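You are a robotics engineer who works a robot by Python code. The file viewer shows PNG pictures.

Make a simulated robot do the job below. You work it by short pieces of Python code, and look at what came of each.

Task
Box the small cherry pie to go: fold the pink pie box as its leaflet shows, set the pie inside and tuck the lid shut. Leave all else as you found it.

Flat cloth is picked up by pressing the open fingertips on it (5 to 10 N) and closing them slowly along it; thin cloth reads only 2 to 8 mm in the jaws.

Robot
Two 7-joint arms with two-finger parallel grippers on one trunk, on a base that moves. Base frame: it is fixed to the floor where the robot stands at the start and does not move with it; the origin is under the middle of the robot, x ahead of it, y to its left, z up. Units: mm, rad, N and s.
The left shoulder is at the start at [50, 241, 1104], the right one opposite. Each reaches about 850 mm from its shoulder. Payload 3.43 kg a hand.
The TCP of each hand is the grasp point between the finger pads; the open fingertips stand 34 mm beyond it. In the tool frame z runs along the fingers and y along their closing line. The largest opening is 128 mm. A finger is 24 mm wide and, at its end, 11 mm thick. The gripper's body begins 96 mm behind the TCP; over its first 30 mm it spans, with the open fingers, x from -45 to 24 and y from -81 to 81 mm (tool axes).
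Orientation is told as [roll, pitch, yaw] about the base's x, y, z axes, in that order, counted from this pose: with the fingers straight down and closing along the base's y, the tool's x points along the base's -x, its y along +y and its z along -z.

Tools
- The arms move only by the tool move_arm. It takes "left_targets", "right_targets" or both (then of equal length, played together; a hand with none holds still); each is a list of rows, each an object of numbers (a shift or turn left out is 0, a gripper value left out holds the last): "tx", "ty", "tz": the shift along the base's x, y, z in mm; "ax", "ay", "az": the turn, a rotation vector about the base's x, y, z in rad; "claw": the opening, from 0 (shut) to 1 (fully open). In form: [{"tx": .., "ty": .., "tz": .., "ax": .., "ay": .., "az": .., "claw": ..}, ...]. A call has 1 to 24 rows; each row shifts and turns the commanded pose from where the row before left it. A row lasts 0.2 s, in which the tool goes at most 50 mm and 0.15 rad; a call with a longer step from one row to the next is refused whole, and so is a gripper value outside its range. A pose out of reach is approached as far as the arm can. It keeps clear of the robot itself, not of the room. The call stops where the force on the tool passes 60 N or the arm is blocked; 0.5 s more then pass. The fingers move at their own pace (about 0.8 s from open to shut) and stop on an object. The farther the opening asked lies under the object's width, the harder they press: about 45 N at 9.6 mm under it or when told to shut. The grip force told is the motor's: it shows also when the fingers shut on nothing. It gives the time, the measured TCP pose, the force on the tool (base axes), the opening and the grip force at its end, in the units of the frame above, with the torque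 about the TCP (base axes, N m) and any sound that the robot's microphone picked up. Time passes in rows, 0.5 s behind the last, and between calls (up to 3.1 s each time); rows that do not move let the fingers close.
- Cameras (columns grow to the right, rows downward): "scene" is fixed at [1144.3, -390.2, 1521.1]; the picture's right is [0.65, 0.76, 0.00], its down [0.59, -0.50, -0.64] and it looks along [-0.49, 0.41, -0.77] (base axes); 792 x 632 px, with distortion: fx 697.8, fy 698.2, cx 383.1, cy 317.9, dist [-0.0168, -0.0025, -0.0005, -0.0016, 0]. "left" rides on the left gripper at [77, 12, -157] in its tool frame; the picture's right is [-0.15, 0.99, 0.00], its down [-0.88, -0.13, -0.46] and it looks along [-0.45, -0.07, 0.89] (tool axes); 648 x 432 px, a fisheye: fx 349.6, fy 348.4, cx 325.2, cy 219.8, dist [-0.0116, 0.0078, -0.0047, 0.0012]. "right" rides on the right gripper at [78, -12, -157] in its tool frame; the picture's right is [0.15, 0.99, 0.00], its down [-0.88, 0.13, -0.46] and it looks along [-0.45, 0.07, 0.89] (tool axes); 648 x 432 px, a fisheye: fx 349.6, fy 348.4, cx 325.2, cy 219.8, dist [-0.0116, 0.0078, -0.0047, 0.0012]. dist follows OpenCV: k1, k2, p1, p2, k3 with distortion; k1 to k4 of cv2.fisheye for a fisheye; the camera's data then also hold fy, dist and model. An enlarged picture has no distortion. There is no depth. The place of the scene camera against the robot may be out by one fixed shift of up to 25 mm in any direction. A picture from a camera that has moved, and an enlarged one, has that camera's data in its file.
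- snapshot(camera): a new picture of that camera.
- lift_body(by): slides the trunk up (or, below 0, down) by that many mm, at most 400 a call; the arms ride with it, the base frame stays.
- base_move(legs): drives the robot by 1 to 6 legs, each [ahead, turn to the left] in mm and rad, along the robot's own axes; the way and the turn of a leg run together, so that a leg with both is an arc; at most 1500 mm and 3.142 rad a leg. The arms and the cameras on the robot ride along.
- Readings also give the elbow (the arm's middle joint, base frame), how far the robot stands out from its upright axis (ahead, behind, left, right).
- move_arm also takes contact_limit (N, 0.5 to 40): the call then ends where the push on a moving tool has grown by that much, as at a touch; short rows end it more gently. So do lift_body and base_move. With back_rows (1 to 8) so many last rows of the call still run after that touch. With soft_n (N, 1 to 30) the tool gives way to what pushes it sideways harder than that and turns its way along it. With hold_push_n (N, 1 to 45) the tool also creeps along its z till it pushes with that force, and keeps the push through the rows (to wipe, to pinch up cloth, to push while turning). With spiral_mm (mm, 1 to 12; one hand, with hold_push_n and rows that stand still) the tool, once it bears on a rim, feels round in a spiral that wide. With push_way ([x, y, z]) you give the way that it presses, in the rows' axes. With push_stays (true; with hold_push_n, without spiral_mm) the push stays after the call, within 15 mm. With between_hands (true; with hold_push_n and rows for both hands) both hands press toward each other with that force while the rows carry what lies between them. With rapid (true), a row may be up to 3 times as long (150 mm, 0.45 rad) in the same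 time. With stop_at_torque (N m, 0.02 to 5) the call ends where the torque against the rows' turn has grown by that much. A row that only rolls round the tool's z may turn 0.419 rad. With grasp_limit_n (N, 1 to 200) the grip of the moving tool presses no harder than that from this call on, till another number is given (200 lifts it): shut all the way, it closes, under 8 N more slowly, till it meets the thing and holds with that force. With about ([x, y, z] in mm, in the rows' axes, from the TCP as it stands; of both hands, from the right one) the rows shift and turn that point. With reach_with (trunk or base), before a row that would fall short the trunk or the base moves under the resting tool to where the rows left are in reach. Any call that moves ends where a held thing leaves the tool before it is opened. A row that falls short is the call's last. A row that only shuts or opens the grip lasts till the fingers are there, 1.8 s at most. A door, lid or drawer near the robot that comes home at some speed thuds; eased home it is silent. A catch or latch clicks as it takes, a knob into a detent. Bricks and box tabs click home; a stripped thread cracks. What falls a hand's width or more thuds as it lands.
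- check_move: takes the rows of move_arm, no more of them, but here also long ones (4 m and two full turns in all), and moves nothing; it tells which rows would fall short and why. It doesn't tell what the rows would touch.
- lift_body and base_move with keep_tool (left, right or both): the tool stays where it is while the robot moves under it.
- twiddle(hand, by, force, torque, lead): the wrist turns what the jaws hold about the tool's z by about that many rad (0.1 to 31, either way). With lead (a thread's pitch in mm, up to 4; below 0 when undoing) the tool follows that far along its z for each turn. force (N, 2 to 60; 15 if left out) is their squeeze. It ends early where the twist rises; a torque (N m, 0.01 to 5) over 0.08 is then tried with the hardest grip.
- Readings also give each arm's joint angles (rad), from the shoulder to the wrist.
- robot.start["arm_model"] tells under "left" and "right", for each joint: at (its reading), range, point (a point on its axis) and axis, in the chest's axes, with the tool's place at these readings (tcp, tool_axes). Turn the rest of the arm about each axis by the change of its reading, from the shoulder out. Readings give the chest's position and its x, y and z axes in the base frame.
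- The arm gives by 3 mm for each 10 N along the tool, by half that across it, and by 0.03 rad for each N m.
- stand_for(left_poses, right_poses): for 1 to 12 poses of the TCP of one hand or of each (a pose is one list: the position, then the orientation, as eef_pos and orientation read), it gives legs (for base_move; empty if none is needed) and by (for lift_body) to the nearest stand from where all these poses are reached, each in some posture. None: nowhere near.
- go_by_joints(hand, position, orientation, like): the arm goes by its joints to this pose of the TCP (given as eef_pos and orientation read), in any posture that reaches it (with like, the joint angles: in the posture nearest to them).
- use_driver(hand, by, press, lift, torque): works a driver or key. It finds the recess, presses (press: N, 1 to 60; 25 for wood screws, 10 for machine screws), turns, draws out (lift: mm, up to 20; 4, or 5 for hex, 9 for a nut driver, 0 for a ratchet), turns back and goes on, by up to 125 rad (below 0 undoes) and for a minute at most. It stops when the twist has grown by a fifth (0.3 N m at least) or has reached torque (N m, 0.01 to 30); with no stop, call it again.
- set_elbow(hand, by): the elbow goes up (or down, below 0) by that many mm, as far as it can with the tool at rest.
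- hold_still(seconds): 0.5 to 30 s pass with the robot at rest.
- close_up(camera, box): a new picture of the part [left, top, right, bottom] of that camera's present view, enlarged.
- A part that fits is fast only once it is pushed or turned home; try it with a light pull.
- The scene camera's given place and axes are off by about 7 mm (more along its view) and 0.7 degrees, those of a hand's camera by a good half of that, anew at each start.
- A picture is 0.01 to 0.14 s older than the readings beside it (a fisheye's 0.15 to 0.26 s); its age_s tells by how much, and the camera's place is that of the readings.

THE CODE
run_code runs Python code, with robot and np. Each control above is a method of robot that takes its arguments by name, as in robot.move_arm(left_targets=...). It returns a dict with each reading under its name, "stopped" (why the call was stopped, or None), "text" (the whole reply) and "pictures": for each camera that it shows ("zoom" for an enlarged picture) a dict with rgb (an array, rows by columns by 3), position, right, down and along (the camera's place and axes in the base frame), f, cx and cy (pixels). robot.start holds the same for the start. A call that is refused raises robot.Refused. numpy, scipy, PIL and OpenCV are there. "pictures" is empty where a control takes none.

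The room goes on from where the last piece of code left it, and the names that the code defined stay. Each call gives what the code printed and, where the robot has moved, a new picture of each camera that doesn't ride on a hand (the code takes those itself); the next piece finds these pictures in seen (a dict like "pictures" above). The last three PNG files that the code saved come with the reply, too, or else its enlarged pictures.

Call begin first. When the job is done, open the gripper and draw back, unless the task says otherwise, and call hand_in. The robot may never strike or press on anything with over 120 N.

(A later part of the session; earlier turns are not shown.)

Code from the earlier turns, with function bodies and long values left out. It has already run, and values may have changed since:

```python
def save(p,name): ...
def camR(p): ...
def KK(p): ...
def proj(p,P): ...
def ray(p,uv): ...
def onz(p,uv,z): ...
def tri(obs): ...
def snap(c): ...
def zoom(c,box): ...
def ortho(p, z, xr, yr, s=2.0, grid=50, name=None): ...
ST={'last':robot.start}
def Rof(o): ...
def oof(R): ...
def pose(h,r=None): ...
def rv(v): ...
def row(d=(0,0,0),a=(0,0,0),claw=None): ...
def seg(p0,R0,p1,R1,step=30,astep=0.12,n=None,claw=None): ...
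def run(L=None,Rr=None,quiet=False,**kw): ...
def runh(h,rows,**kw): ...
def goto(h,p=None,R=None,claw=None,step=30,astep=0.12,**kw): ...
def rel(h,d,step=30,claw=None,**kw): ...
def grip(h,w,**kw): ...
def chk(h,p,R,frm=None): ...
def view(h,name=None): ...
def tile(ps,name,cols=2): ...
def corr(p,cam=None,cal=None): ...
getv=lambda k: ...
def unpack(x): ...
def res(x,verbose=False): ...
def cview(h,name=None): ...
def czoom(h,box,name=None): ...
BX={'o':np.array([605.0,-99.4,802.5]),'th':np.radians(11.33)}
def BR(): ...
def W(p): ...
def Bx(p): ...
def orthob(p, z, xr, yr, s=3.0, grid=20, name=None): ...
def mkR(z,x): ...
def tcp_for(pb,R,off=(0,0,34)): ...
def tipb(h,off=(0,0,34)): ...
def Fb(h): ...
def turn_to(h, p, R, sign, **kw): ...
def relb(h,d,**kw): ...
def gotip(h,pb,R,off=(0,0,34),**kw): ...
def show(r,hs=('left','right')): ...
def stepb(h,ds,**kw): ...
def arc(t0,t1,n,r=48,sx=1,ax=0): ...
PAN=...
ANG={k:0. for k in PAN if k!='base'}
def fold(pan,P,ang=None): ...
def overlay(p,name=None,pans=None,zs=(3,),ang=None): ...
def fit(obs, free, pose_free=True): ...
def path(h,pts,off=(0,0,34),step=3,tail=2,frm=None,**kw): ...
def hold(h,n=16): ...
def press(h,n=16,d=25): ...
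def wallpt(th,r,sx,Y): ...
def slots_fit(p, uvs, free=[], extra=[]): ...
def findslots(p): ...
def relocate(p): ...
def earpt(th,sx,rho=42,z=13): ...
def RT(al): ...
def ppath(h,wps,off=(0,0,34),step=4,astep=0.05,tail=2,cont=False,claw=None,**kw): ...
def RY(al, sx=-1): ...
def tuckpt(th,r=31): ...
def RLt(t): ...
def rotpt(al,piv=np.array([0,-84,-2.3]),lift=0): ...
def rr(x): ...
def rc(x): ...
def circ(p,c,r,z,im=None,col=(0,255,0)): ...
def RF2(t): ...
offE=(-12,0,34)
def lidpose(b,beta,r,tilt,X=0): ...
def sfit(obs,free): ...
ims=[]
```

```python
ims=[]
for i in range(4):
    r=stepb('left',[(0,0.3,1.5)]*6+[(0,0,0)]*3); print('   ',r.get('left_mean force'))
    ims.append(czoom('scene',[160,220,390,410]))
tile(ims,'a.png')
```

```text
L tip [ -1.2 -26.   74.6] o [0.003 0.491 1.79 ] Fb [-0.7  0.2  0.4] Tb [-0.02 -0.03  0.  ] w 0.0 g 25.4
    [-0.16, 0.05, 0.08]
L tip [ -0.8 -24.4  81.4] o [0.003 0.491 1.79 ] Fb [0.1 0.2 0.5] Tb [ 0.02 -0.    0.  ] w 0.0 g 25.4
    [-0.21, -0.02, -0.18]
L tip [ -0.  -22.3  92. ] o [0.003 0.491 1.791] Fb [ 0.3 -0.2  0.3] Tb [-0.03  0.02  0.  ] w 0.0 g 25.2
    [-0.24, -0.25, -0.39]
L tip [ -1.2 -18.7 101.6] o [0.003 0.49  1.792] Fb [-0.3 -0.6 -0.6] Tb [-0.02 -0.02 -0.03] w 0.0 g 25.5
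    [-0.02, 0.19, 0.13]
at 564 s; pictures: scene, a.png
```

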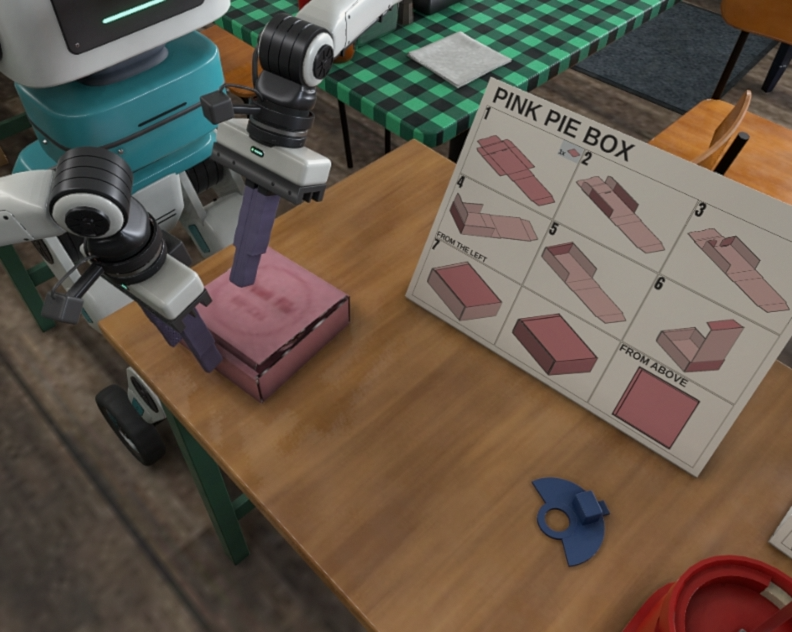

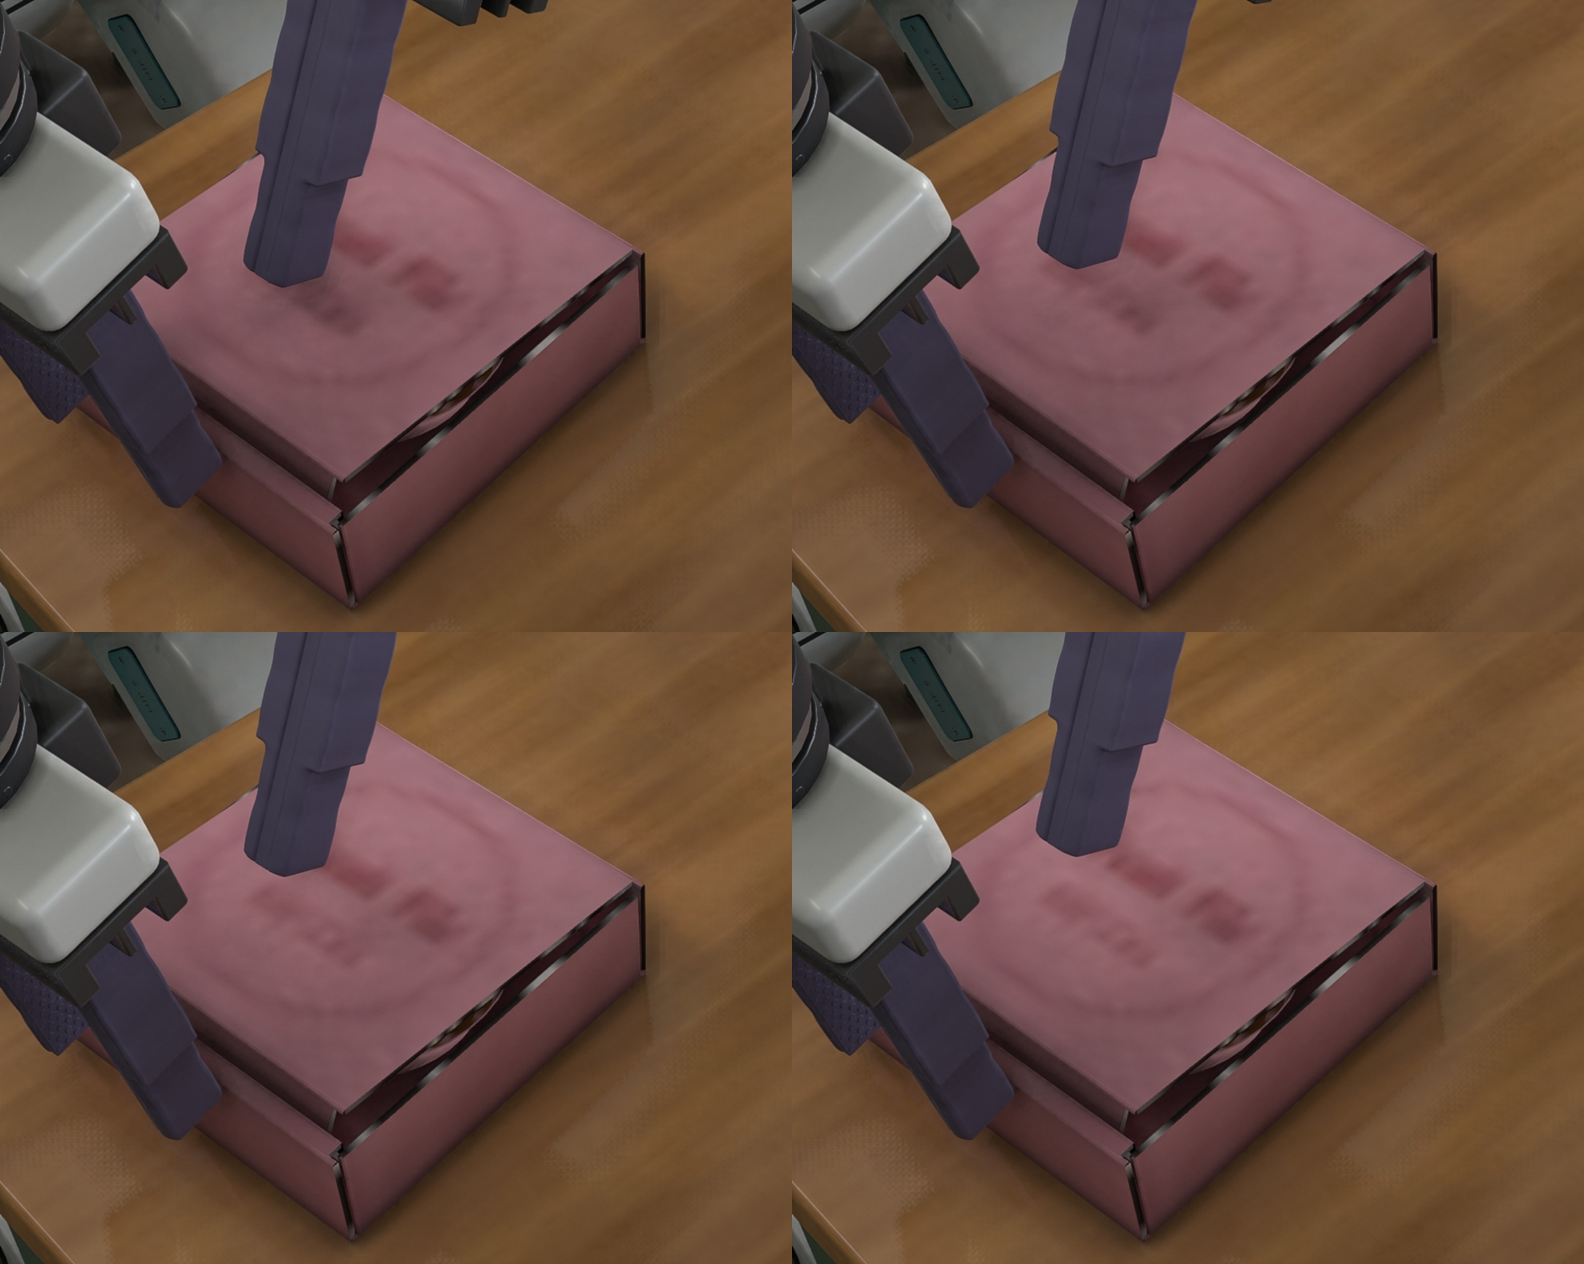

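```python
gotip('right',[0,-135,70],RF2(10),offE,step=10)
gotip('left',[0,40,130],RLt(28),step=15)
Rs=mkR([0.75,0,-0.66],[0,0,1])
print(chk('left',tcp_for([-120,0,110],Rs),Rs))
s1=czoom('scene',[160,240,370,410],'a.png'); s2=czoom('scene',[225,330,305,400],'b.png'); s3=czoom('scene',[305,275,385,340],'c.png')
```

```text
R tip [  -0.4 -147.1   67.8] o [ 0.    -0.172  1.787] Fb [ 0.1 -0.   0.6] Tb [-0.04 -0.    0.03] w 50.2 g 0.1
L tip [  0.6  39.3 129.1] o [0.001 0.495 1.784] Fb [-0.5 -0.3 -0.4] Tb [-0.01 -0.04 -0.04] w 0.0 g 25.6
left hand would fall short: row 1 (row 1: the arm would meet the robot's body; short by 33.0 mm and 0.332 rad; no clear posture reaches the last pose from here; it does with the base -100.0 mm ahead and 0.0 to the left; it does with the tool turned by [-0.052, 0.262, 0.0] rad about the base axes; with reach_with the robot looks for a place from which the rows are in reach)
at 566 s; pictures: scene, a.png, b.png, c.png
```

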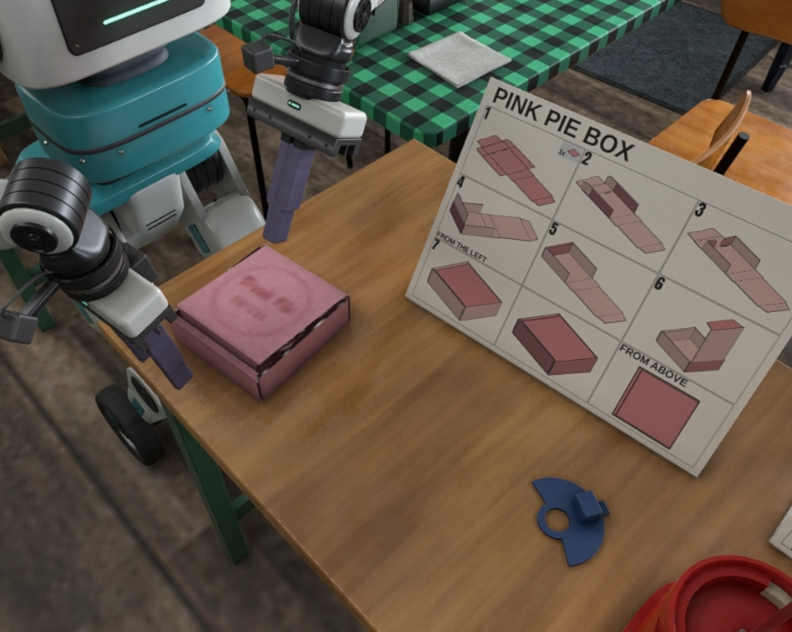

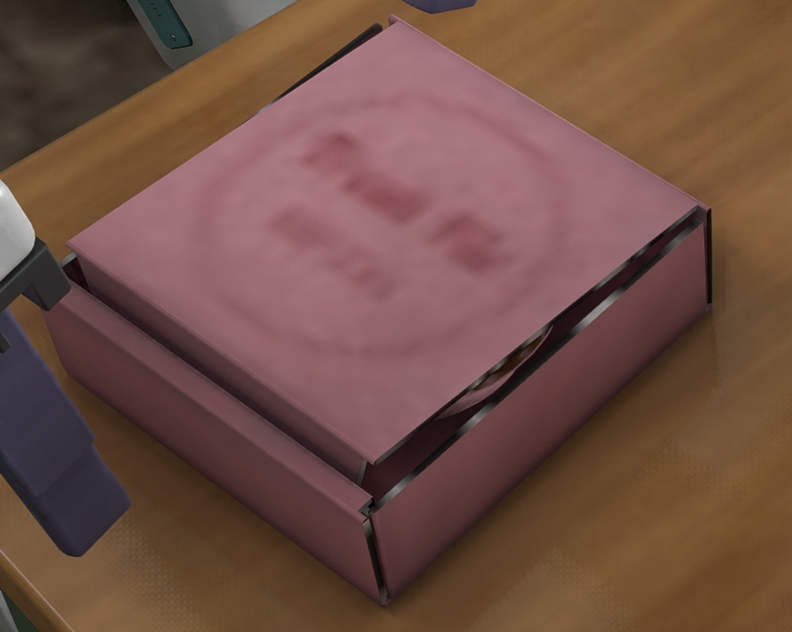

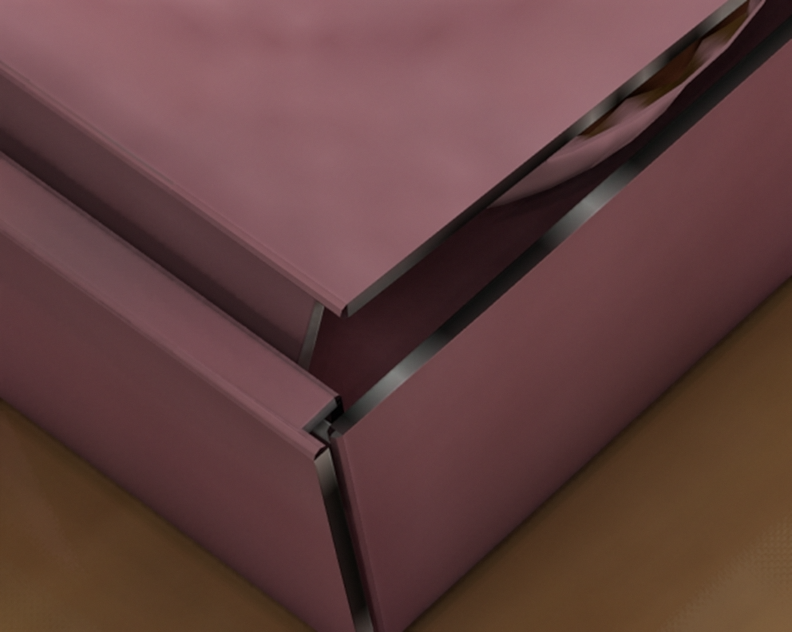

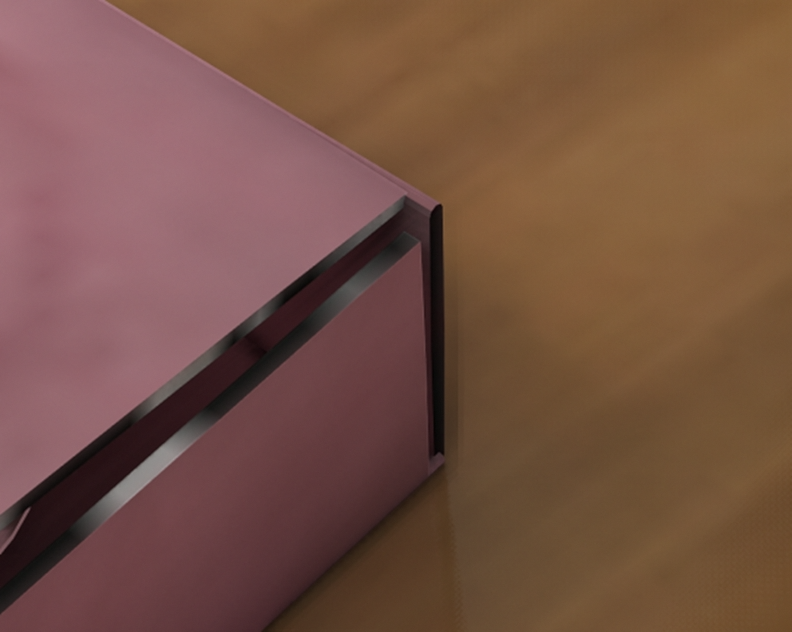

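```python
ANG.update(b=88,l=87,t=92)
keep=sfit([(s1,'f',(79.5,-82.5,0),(384,604)),(s2,'f',(79.5,-132.8,0),(314,456)),(s3,'b',(78,82.5,0),(444,455)),(s3,'b',(78,131,0),(442,205)),(s2,'l',(73.5,286,0),(346,306)),(s1,'l',(-73.5,286,0),(70,243)),(s3,'sf',(126.5,79,0),(420,243)),(s1,'b',(-78,131,0),(391,15))],['b','l','sf'])
overlay(s2,'a.png',pans=['b','l','t','f','s'],zs=(0,)); BX.update(keep)
print(fold('t',[(0,326,0),(0,286,1.5)]))
```

```text
o [ 605.543 -143.624  802.5  ] th 12.52 {'b': np.float64(88.0), 'l': np.float64(87.8), 'sf': np.float64(89.7)} res mm [ 0.3  1.4 -0.3 -0.3  0.1 -1.1 -0.2  0.2  0.4  0.5 -0.6 -0.4 -0.1  0.1  0.4 -0.5]
[[  0.    -73.426  21.339]
 [  0.    -70.409  61.253]]
at 566 s; pictures: a.png
```

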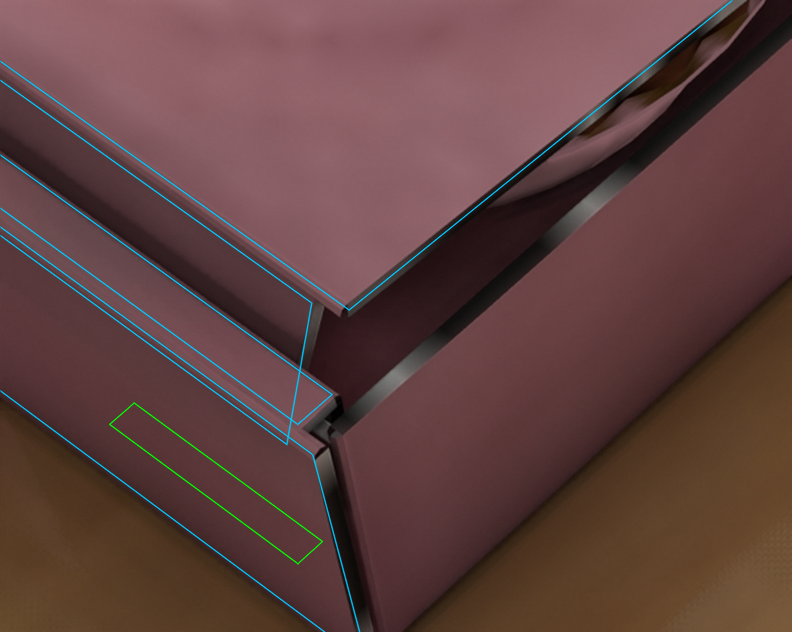

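```python
gotip('left',[0,-30,80],RLt(15),step=12)
gotip('left',[0,-30,64],RLt(15),step=3)
r=path('left',[[0,-31,48]],step=1.5,contact_limit=3)
r=robot.hold_still(seconds=30); show(r,['left']); r=robot.hold_still(seconds=30); show(r,['left'])
a=czoom('scene',[160,240,370,410])
stepb('left',[(0,0,1.5)]*14+[(0,0,0)]*6)
b=czoom('scene',[160,240,370,410]); tile([a,b],'a.png'); czoom('scene',[225,330,305,400],'b.png');
```

```text
L tip [ -0.5 -30.2  80. ] o [-0.004  0.26   1.785] Fb [0.1 0.4 1. ] Tb [-0.01  0.02  0.  ] w 0.0 g 25.2
L tip [ -0.2 -29.6  63.4] o [-0.002  0.261  1.782] Fb [-0.   0.8 -0.1] Tb [ 0.02 -0.    0.01] w 0.0 g 25.6
L tip [ -0.5 -32.2  49.2] o [-0.004  0.261  1.782] Fb [-0.  -0.5  0.1] Tb [ 0.   -0.03  0.  ] w 0.0 g 25.6
L tip [ -0.5 -32.2  49.4] o [-0.004  0.261  1.782] Fb [-0.1  0.   0.6] Tb [ 0.03 -0.02 -0.01] w 0.0 g 25.7
L tip [ -0.6 -32.2  49.4] o [-0.002  0.261  1.782] Fb [ 0.7 -0.   0.2] Tb [-0.02  0.01 -0.01] w 0.0 g 25.5
L tip [ -0.5 -31.7  70.4] o [-0.004  0.261  1.782] Fb [ 0.1 -0.7  0.7] Tb [0.02 0.01 0.01] w 0.0 g 25.3
at 637 s; pictures: scene, a.png, b.png
```

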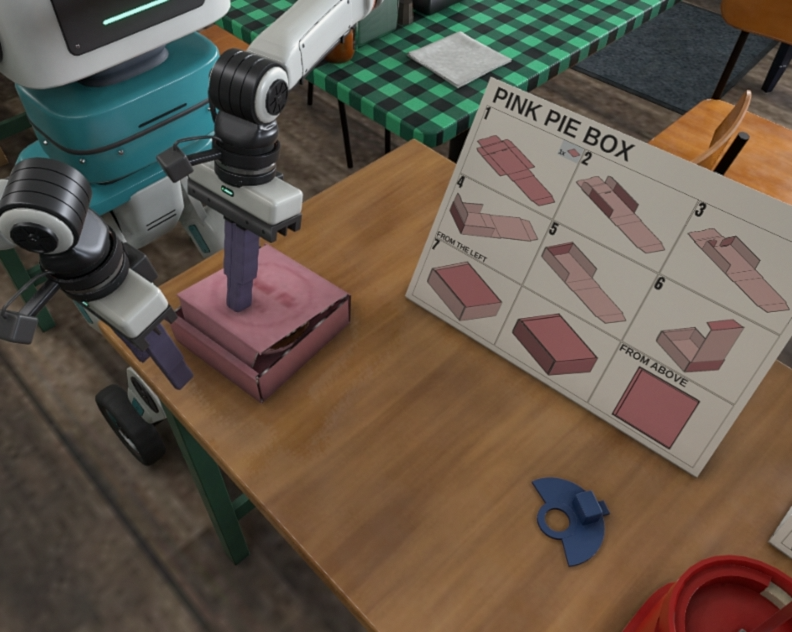

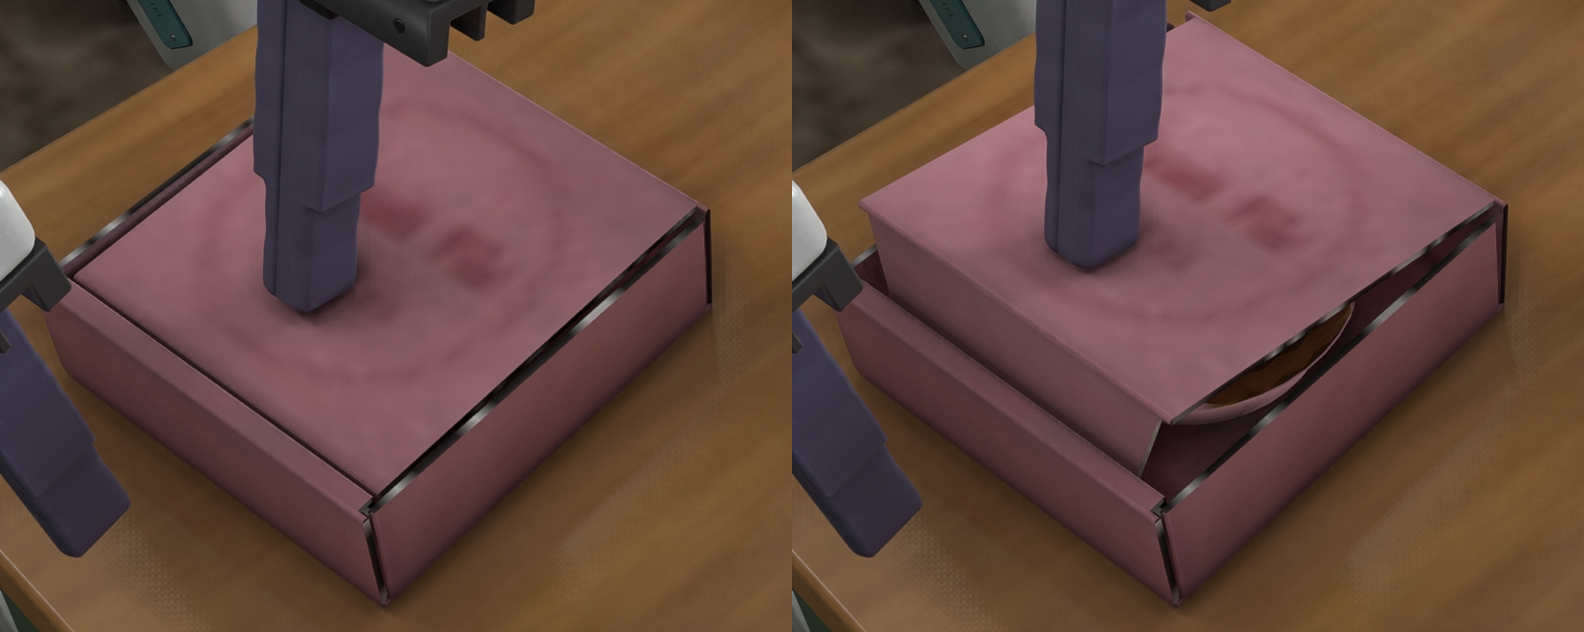

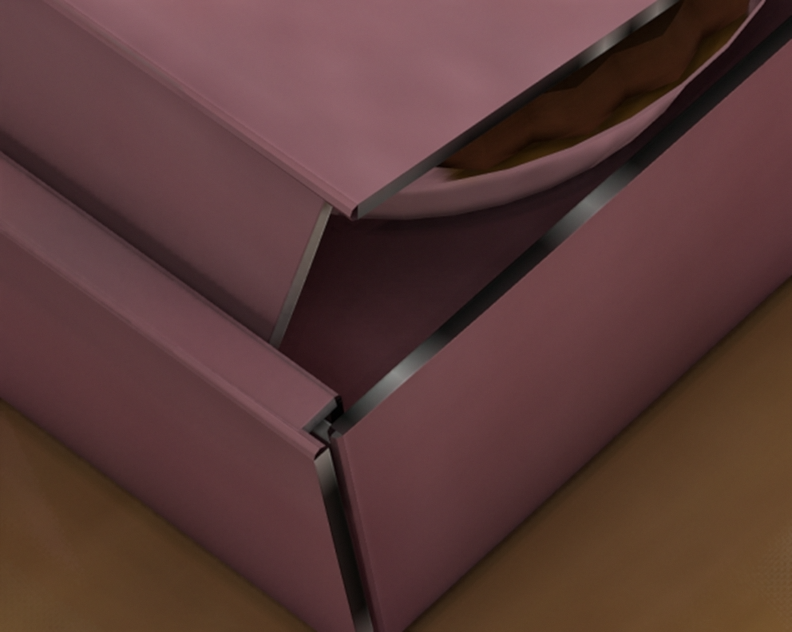

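```python
wps=[lidpose(82,12,114,15),lidpose(80,16,114,17),lidpose(80,22,114,20),lidpose(80,30,114,25)]
ppath('left',wps,step=3,tail=4)
a=czoom('scene',[160,200,390,410],'a.png')
print(chk('right',tcp_for([0,-110,78],RF2(70),offE),RF2(70)))
```

```text
L tip [  1.   -4.4 106.6] o [0.003 0.433 1.78 ] Fb [ 0.1 -0.8 -0.3] Tb [-0.02  0.01 -0.01] w 0.0 g 25.1
every row is in reach
at 641 s; pictures: scene, a.png
```

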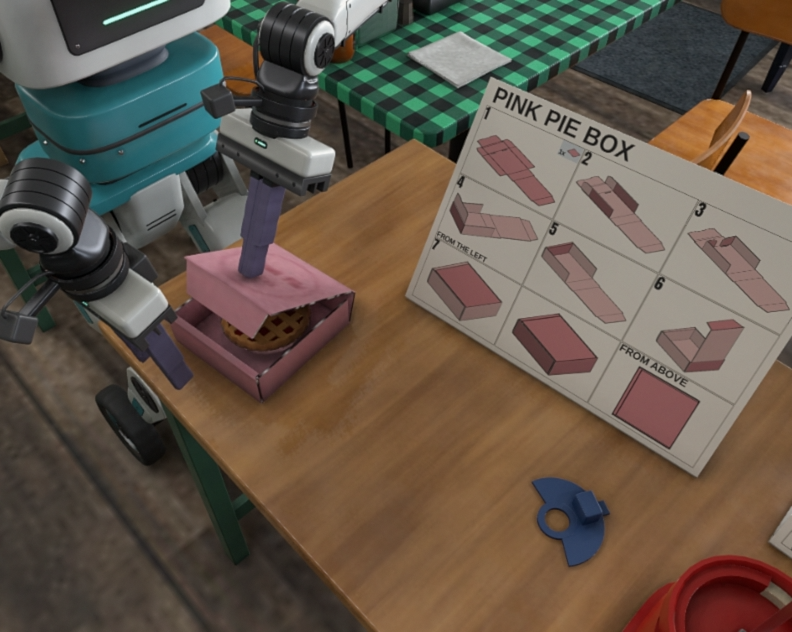

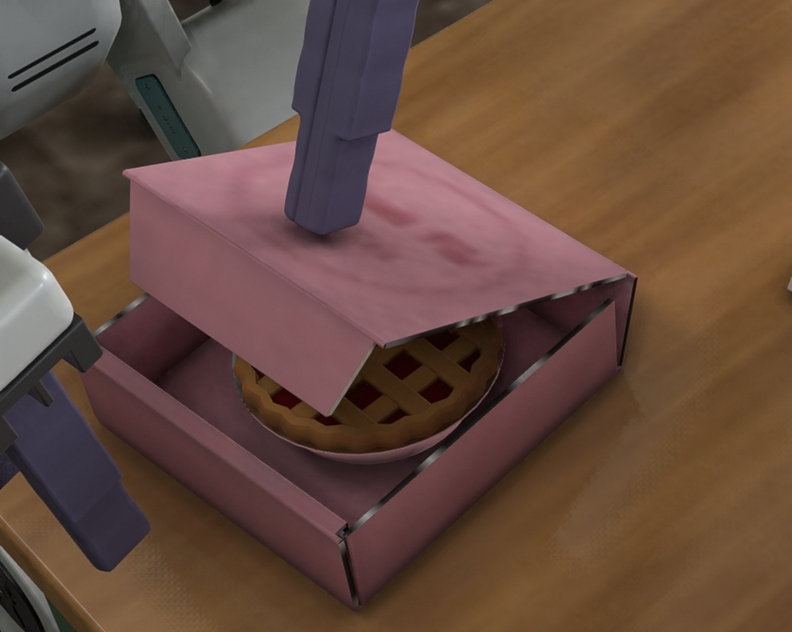

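```python
ANG.update(b=78,l=72,t=88)
keep=sfit([(a,'f',(79.5,-82.5,0),(356,608)),(a,'f',(79.5,-132.8,0),(339,539)),(a,'b',(78,82.5,0),(624,364)),(a,'b',(78,131,0),(637,277)),(a,'l',(73.5,286,0),(385,343)),(a,'l',(-73.5,286,0),(126,170)),(a,'t',(57,326,0),(329,414)),(a,'t',(-57,326,0),(131,277)),(a,'sf',(126.5,79,0),(615,302))],['b','l','t'])
overlay(a,'a.png',pans=['b','l','t','f'],zs=(0,)); BX.update(keep)
print(fold('t',[(0,326,1.5),(0,286,1.5)]))
gotip('right',[0,-120,80],RF2(70),offE,step=10,astep=0.08)
gotip('right',[0,-100,77],RF2(70),offE,step=5)
d=cview('right'); overlay(d,'b.png',pans=['l','t','f'],zs=(0,));
```

```text
o [ 604.673 -142.24   802.5  ] th 12.19 {'b': np.float64(75.9), 'l': np.float64(75.3), 't': np.float64(91.2)} res mm [ 0.3  0.6 -0.4  0.2 -0.4 -0.4  0.2  0.1  0.2  0.2 -0.3 -0.8 -0.4  0.5  0.5 -0.   0.2 -1.1]
[[  0.    -59.998  87.875]
 [  0.    -41.454 123.317]]
R tip [   1.1 -122.9   68.9] o [ 0.013 -1.228  1.775] Fb [ 0.1 -0.3  1.1] Tb [-0.01  0.01  0.01] w 50.2 g 0.0
R tip [  -1.1 -104.2   65.9] o [-0.003 -1.219  1.779] Fb [ 0.1  1.1 -1.2] Tb [-0.03  0.03 -0.05] w 50.2 g 0.0
at 646 s; pictures: scene, a.png, b.png
```

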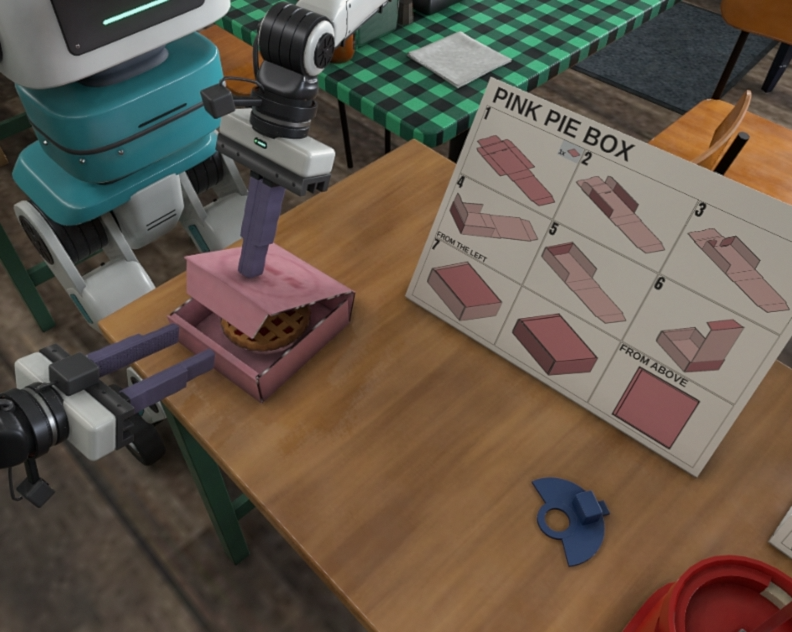

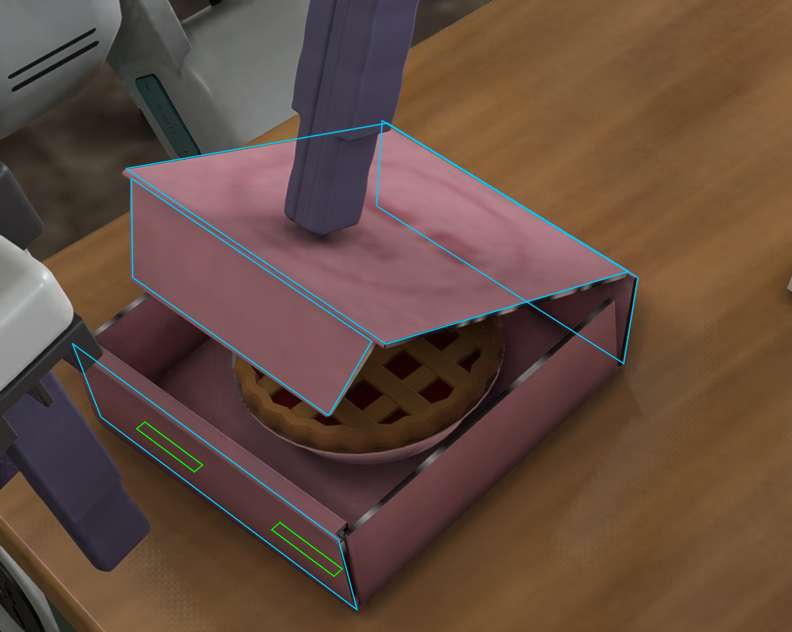

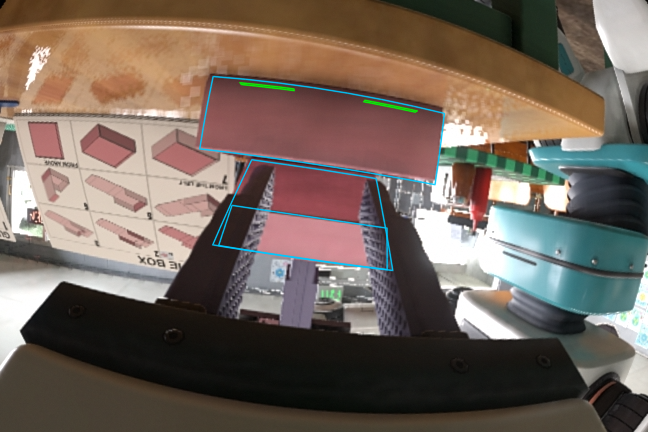

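```python
ppath('right',[([0,-50,77],RF2(70)),([0,-50,83.5],RF2(70))],offE,step=3)
def edge(phi): 
    p=np.radians(phi); return np.array([0,-40*np.sin(p),-40*np.cos(p)])
st=np.array([0,-50,83.5])
ppath('right',[(st+edge(x)-edge(27.6),RF2(70)) for x in (35,43,51,59,68)],offE,step=2,cont=True); show(ST['last'],['left'])
a=czoom('scene',[160,200,390,410],'a.png')
```

```text
R tip [  1.4 -54.1  73.5] o [-0.004 -1.219  1.789] Fb [ 0.6  0.2 -0.4] Tb [-0.01 -0.02  0.  ] w 50.2 g 0.1
R tip [  0.7 -72.6  91.8] o [ 0.001 -1.218  1.784] Fb [ 0.8 -1.9 -2.9] Tb [-0.12  0.04  0.  ] w 50.2 g 0.0
L tip [  0.7  -4.9 107.8] o [0.003 0.433 1.78 ] Fb [0.2 3.7 3.9] Tb [-0.02 -0.02 -0.03] w 0.0 g 26.2
at 654 s; pictures: scene, a.png
```

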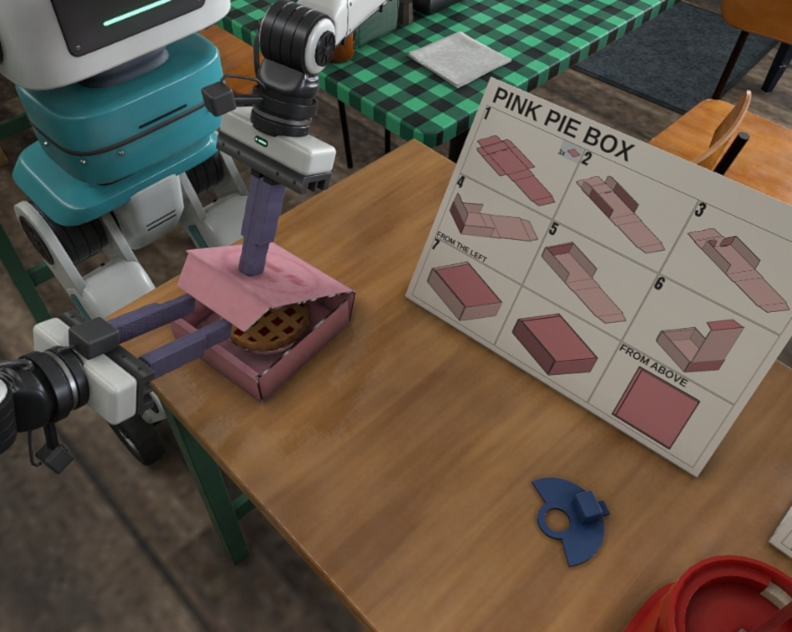

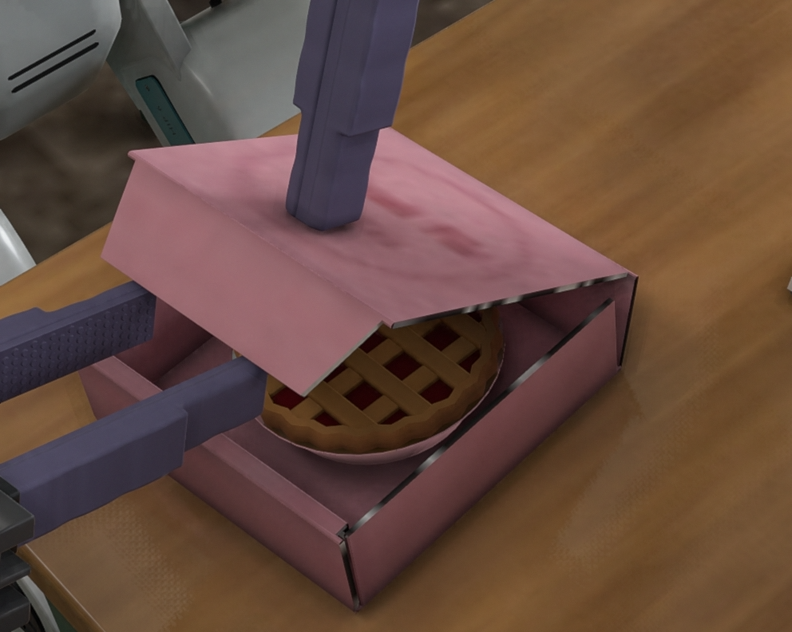

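```python
fixed=lambda p:[(p,'f',(79.5,-82.5,0),(356,608)),(p,'f',(79.5,-132.8,0),(339,539)),(p,'b',(78,82.5,0),(624,364)),(p,'sf',(126.5,79,0),(615,302))]
keep=sfit(fixed(a)+[(a,'b',(78,131,0),(638,277)),(a,'l',(73.5,286,0),(393,322)),(a,'l',(-73.5,286,0),(133,150)),(a,'t',(57,326,0),(305,396)),(a,'t',(-57,326,0),(102,258))],['b','l','t']); BX.update(keep)
r=robot.hold_still(seconds=6); show(r)
ppath('right',[(st+edge(x)-edge(27.6),RF2(70)) for x in (59,51,43,35)]+[([0,-55,77],RF2(70))],offE,step=3,cont=True)
a=czoom('scene',[160,200,390,410],'a.png')
```

```text
o [ 604.841 -142.368  802.5  ] th 12.25 {'b': np.float64(74.8), 'l': np.float64(73.3), 't': np.float64(66.3)} res mm [ 0.4  0.8 -0.2  0.4 -0.4 -0.3  0.2 -1.   0.3 -0.1  0.1  0.8 -0.7 -0.3 -0.6  0.2  1.  -0.9]
L tip [  0.7  -4.9 107.8] o [0.003 0.433 1.78 ] Fb [-1.1  3.7  3.2] Tb [-0.03  0.02 -0.01] w 0.0 g 25.3
R tip [  0.7 -72.7  92. ] o [ 0.001 -1.218  1.784] Fb [ 0.2 -2.7 -2.8] Tb [-0.09 -0.   -0.04] w 50.2 g 0.2
R tip [  0.6 -56.6  66.4] o [-0.001 -1.22   1.788] Fb [ 0.4 -0.3  0.5] Tb [ 0.02 -0.    0.01] w 50.2 g 0.1
at 663 s; pictures: scene, a.png
```

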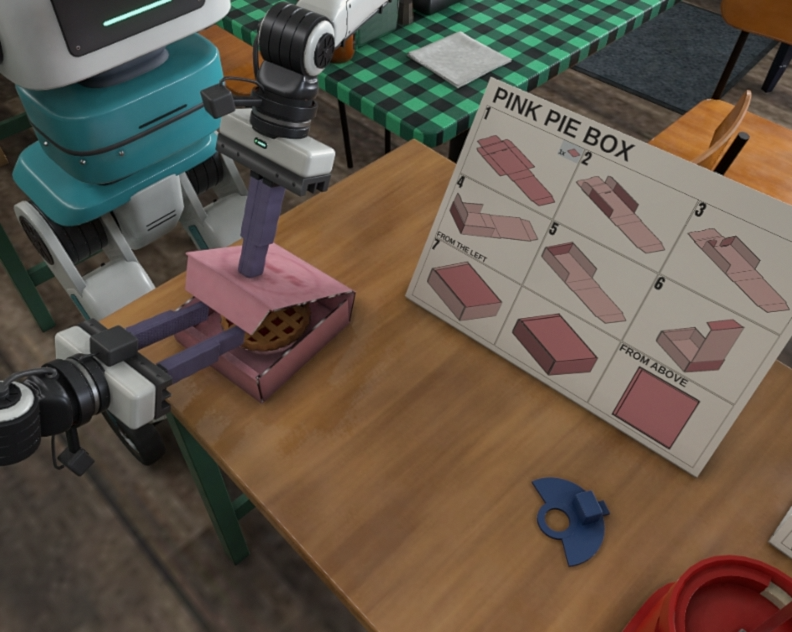

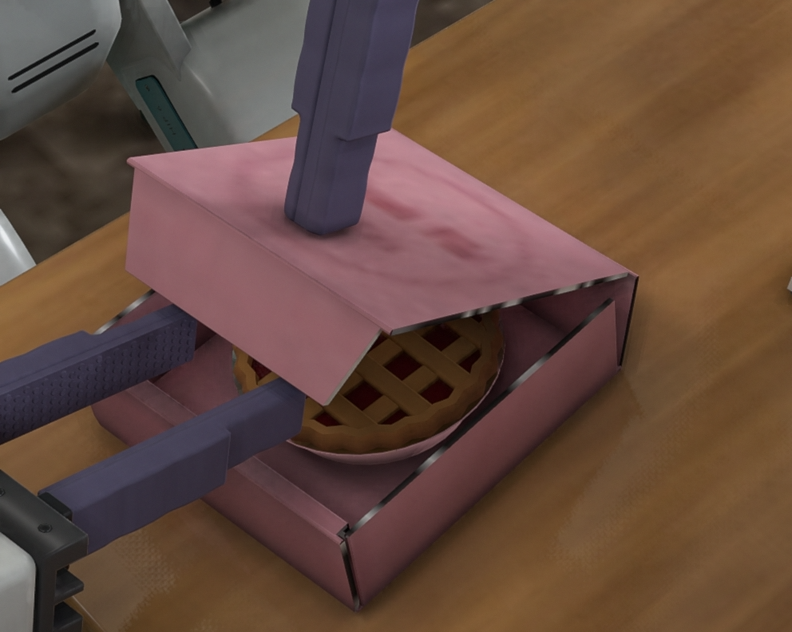

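```python
a=czoom('scene',[160,200,390,410],'a.png')
keep=sfit(fixed(a)+[(a,'b',(78,131,0),(638,277)),(a,'l',(73.5,286,0),(390,331)),(a,'l',(-73.5,286,0),(129,159)),(a,'t',(57,326,0),(327,404)),(a,'t',(-57,326,0),(126,269))],['b','l','t'])
overlay(a,'ov.png',pans=['b','l','t'],zs=(0,))
BX.update(keep); print(ANG); print(tipb('left'),tipb('right',offE))
print(PAN['t'])
```

```text
o [ 604.811 -142.433  802.5  ] th 12.31 {'b': np.float64(75.1), 'l': np.float64(74.2), 't': np.float64(87.2)} res mm [ 0.5  0.8 -0.2  0.4 -0.5 -0.4  0.1 -1.1  0.  -0.1  0.1  0.4 -0.1 -0.7 -0.7  0.9  0.8 -0.5]
{'sf': np.float64(89.69212366168493), 'sn': np.float64(90.70467973133567), 'ef': 90, 'en': 90, 'f': 89, 's': 92, 'i': 88, 'b': np.float64(75.13683978050402), 'l': np.float64(74.2097127167859), 't': np.float64(87.16140814059504)}
[ -0.065  -5.287 106.238] [  0.598 -52.498  77.685]
('l', (0, 286), (1, 0, 0), [(-68, 286), (68, 286), (57, 326), (-57, 326)])
at 663 s; pictures: a.png, ov.png
```

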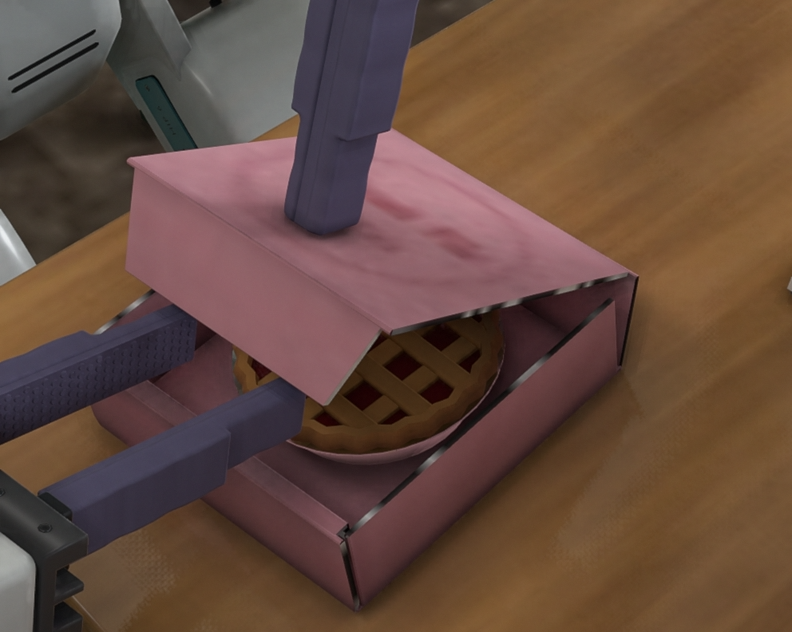

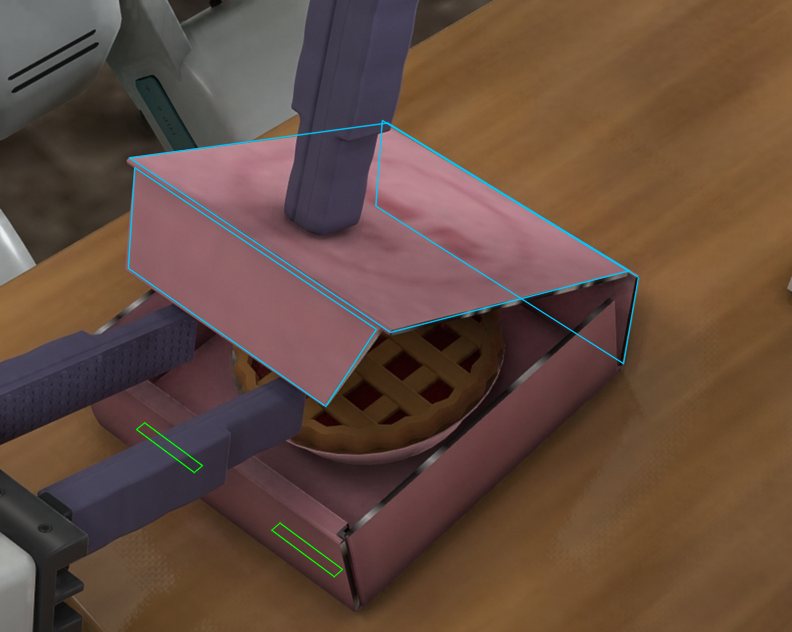

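```python
print(Fb('left'),Fb('right'))
r=ppath('right',[([0,-50,77],RF2(70)),([0,-50,83.5],RF2(70))],offE,step=3)
print(r['stopped'],tipb('right',offE),Fb('right'),Fb('left'))
st=np.array([0,-50,83.5])
r=ppath('right',[(st+edge(x)-edge(27.6),RF2(70)) for x in (35,43,51,59,68,74,80)],offE,step=2,cont=True)
print(r['stopped'],tipb('right',offE),Fb('right'),Fb('left'))
a=czoom('scene',[160,200,390,410],'a.png')
```

```text
[ 0.552  0.188 -0.8  ] [ 0.447 -0.301  0.5  ]
R tip [  0.6 -55.8  73.8] o [-0.003 -1.22   1.789] Fb [-0.2 -0.1  0.2] Tb [0.   0.01 0.04] w 50.2 g 0.1
None [  0.603 -51.674  85.085] [-0.217 -0.056  0.2  ] [ 0.79   0.341 -0.4  ]
R tip [ -0.2 -76.8 100.4] o [ 0.001 -1.217  1.784] Fb [-0.  -3.1 -2.9] Tb [-0.05  0.04  0.  ] w 50.2 g 0.1
None [ -0.197 -72.669 111.677] [-0.046 -3.059 -2.9  ] [-1.233  2.823  3.7  ]
at 669 s; pictures: scene, a.png
```

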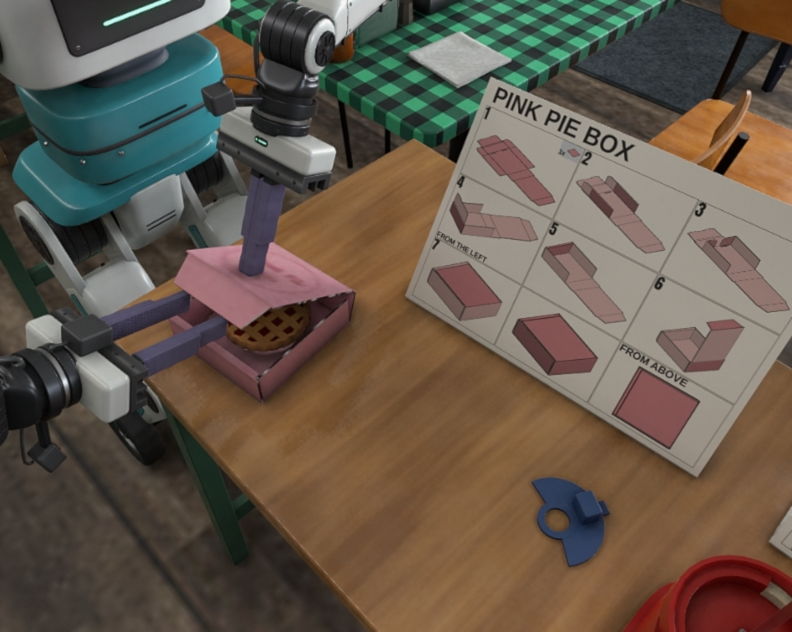

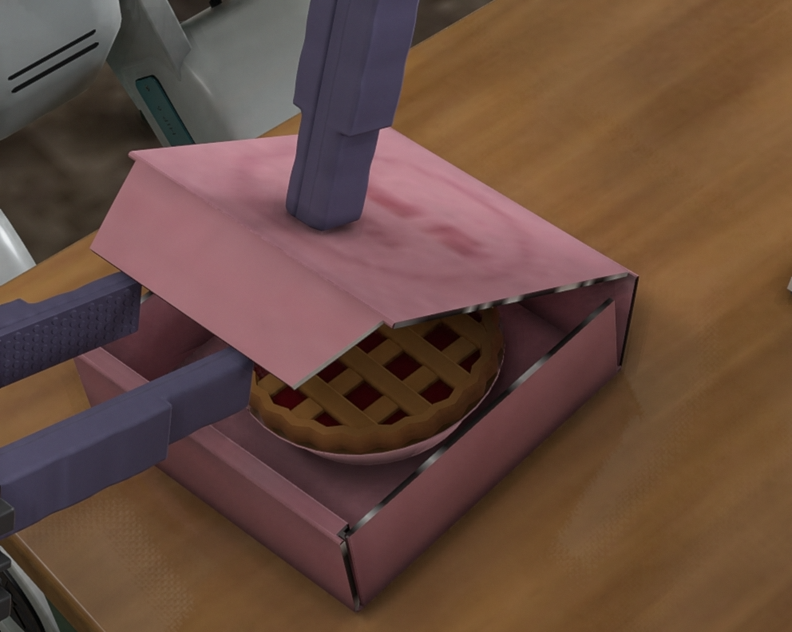

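```python
keep=sfit(fixed(a)+[(a,'b',(78,131,0),(638,276)),(a,'l',(73.5,286,0),(392,324)),(a,'l',(-73.5,286,0),(130,154)),(a,'t',(57,326,0),(295,387)),(a,'t',(-57,326,0),(90,247))],['b','l','t'])
overlay(a,'ov.png',pans=['b','l','t'],zs=(0,))
BX.update(keep)
```

```text
o [ 604.695 -142.433  802.5  ] th 12.34 {'b': np.float64(74.7), 'l': np.float64(73.6), 't': np.float64(51.6)} res mm [ 0.5  0.7 -0.2  0.3 -0.5 -0.5  0.1 -1.2  0.2  0.1  0.4  0.2  0.5 -1.6 -1.6  0.6  0.1  0.1]
at 669 s; pictures: ov.png
```

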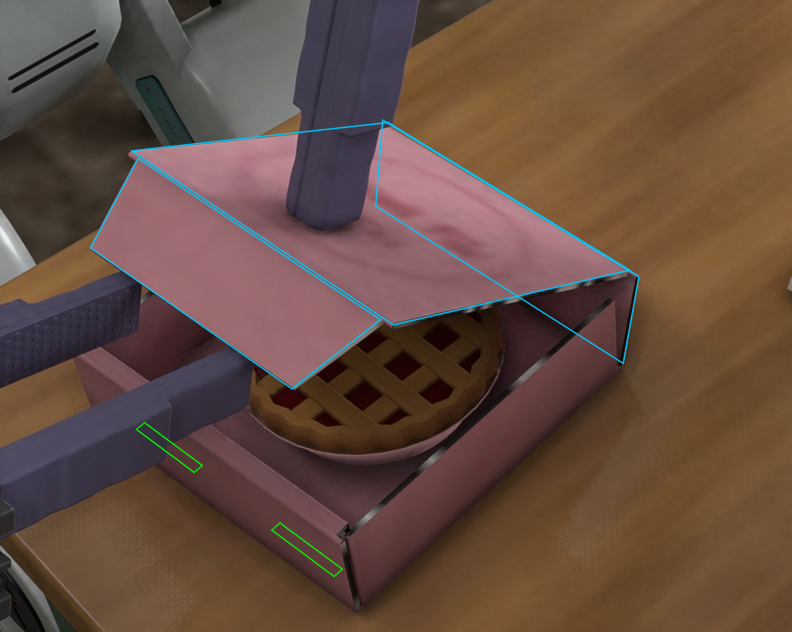

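```python
r=ppath('right',[(st+edge(x)-edge(27.6),RF2(70)) for x in (74,68,59,51,43,35)]+[([0,-55,77],RF2(70))],offE,step=3,cont=True)
print(r['stopped'],tipb('right',offE),Fb('right'),Fb('left'))
hold(2)
a=czoom('scene',[160,200,390,410],'a.png')
```

```text
R tip [  1.2 -58.6  65.6] o [-0.002 -1.221  1.788] Fb [-0.4 -0.2 -0.2] Tb [0.   0.   0.01] w 50.2 g 0.1
None [  1.132 -54.447  76.921] [-0.357 -0.23  -0.2  ] [ 0.104 -0.943  0.4  ]
R tip [  0.5 -59.6  52.9] o [-0.006 -1.235  1.792] Fb [-3.2  0.2 16. ] Tb [ 0.23  0.24 -0.09] w 49.8 g 0.7
at 675 s; pictures: scene, a.png
```

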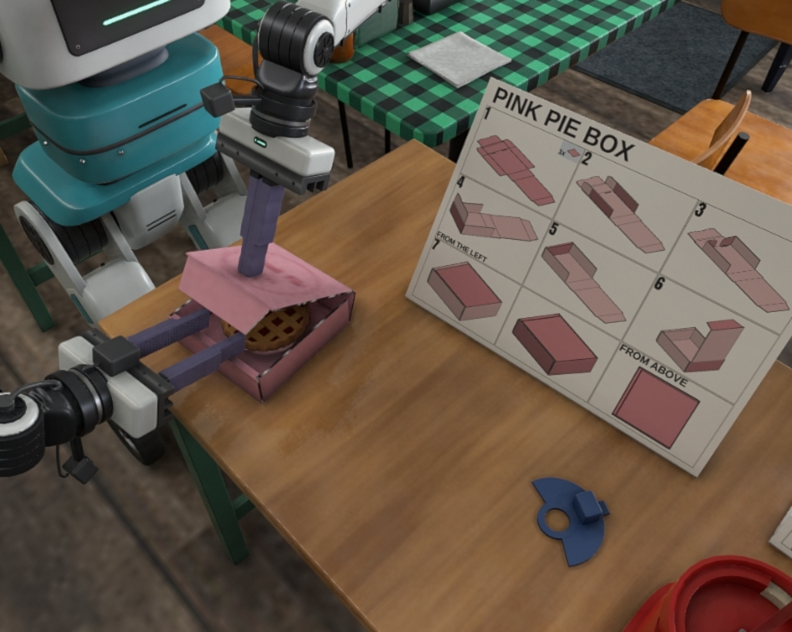

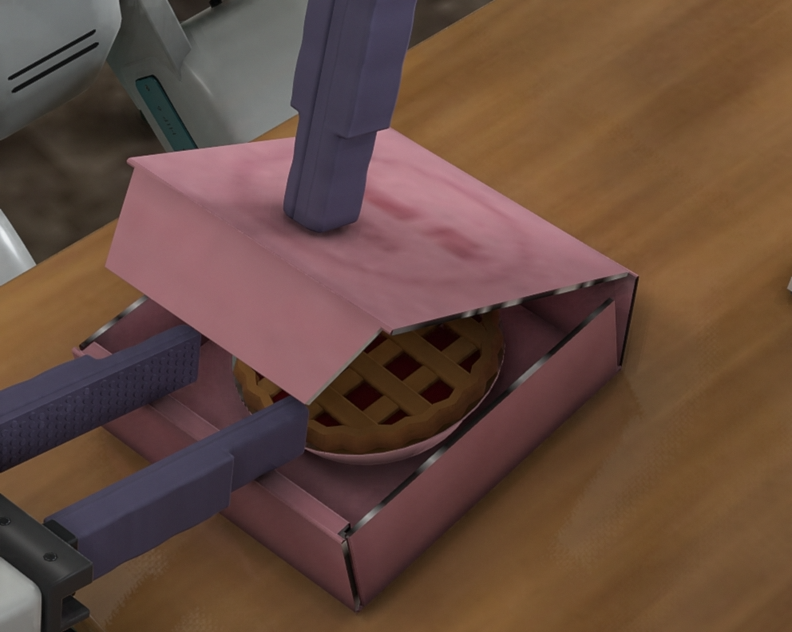

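```python
r=stepb('right',[(0,0,3)]*5+[(0,0,0)]*2)
print(r['stopped'],tipb('right',offE),Fb('right'),Fb('left'))
a=czoom('scene',[160,200,390,410],'a.png')
```

```text
R tip [ -0.2 -59.6  59.8] o [ 0.001 -1.224  1.789] Fb [0.6 0.3 0.4] Tb [ 0.03 -0.02  0.  ] w 50.1 g 0.0
None [ -0.257 -55.507  71.129] [0.573 0.286 0.4  ] [ 0.09  -0.531  0.4  ]
at 676 s; pictures: scene, a.png
```

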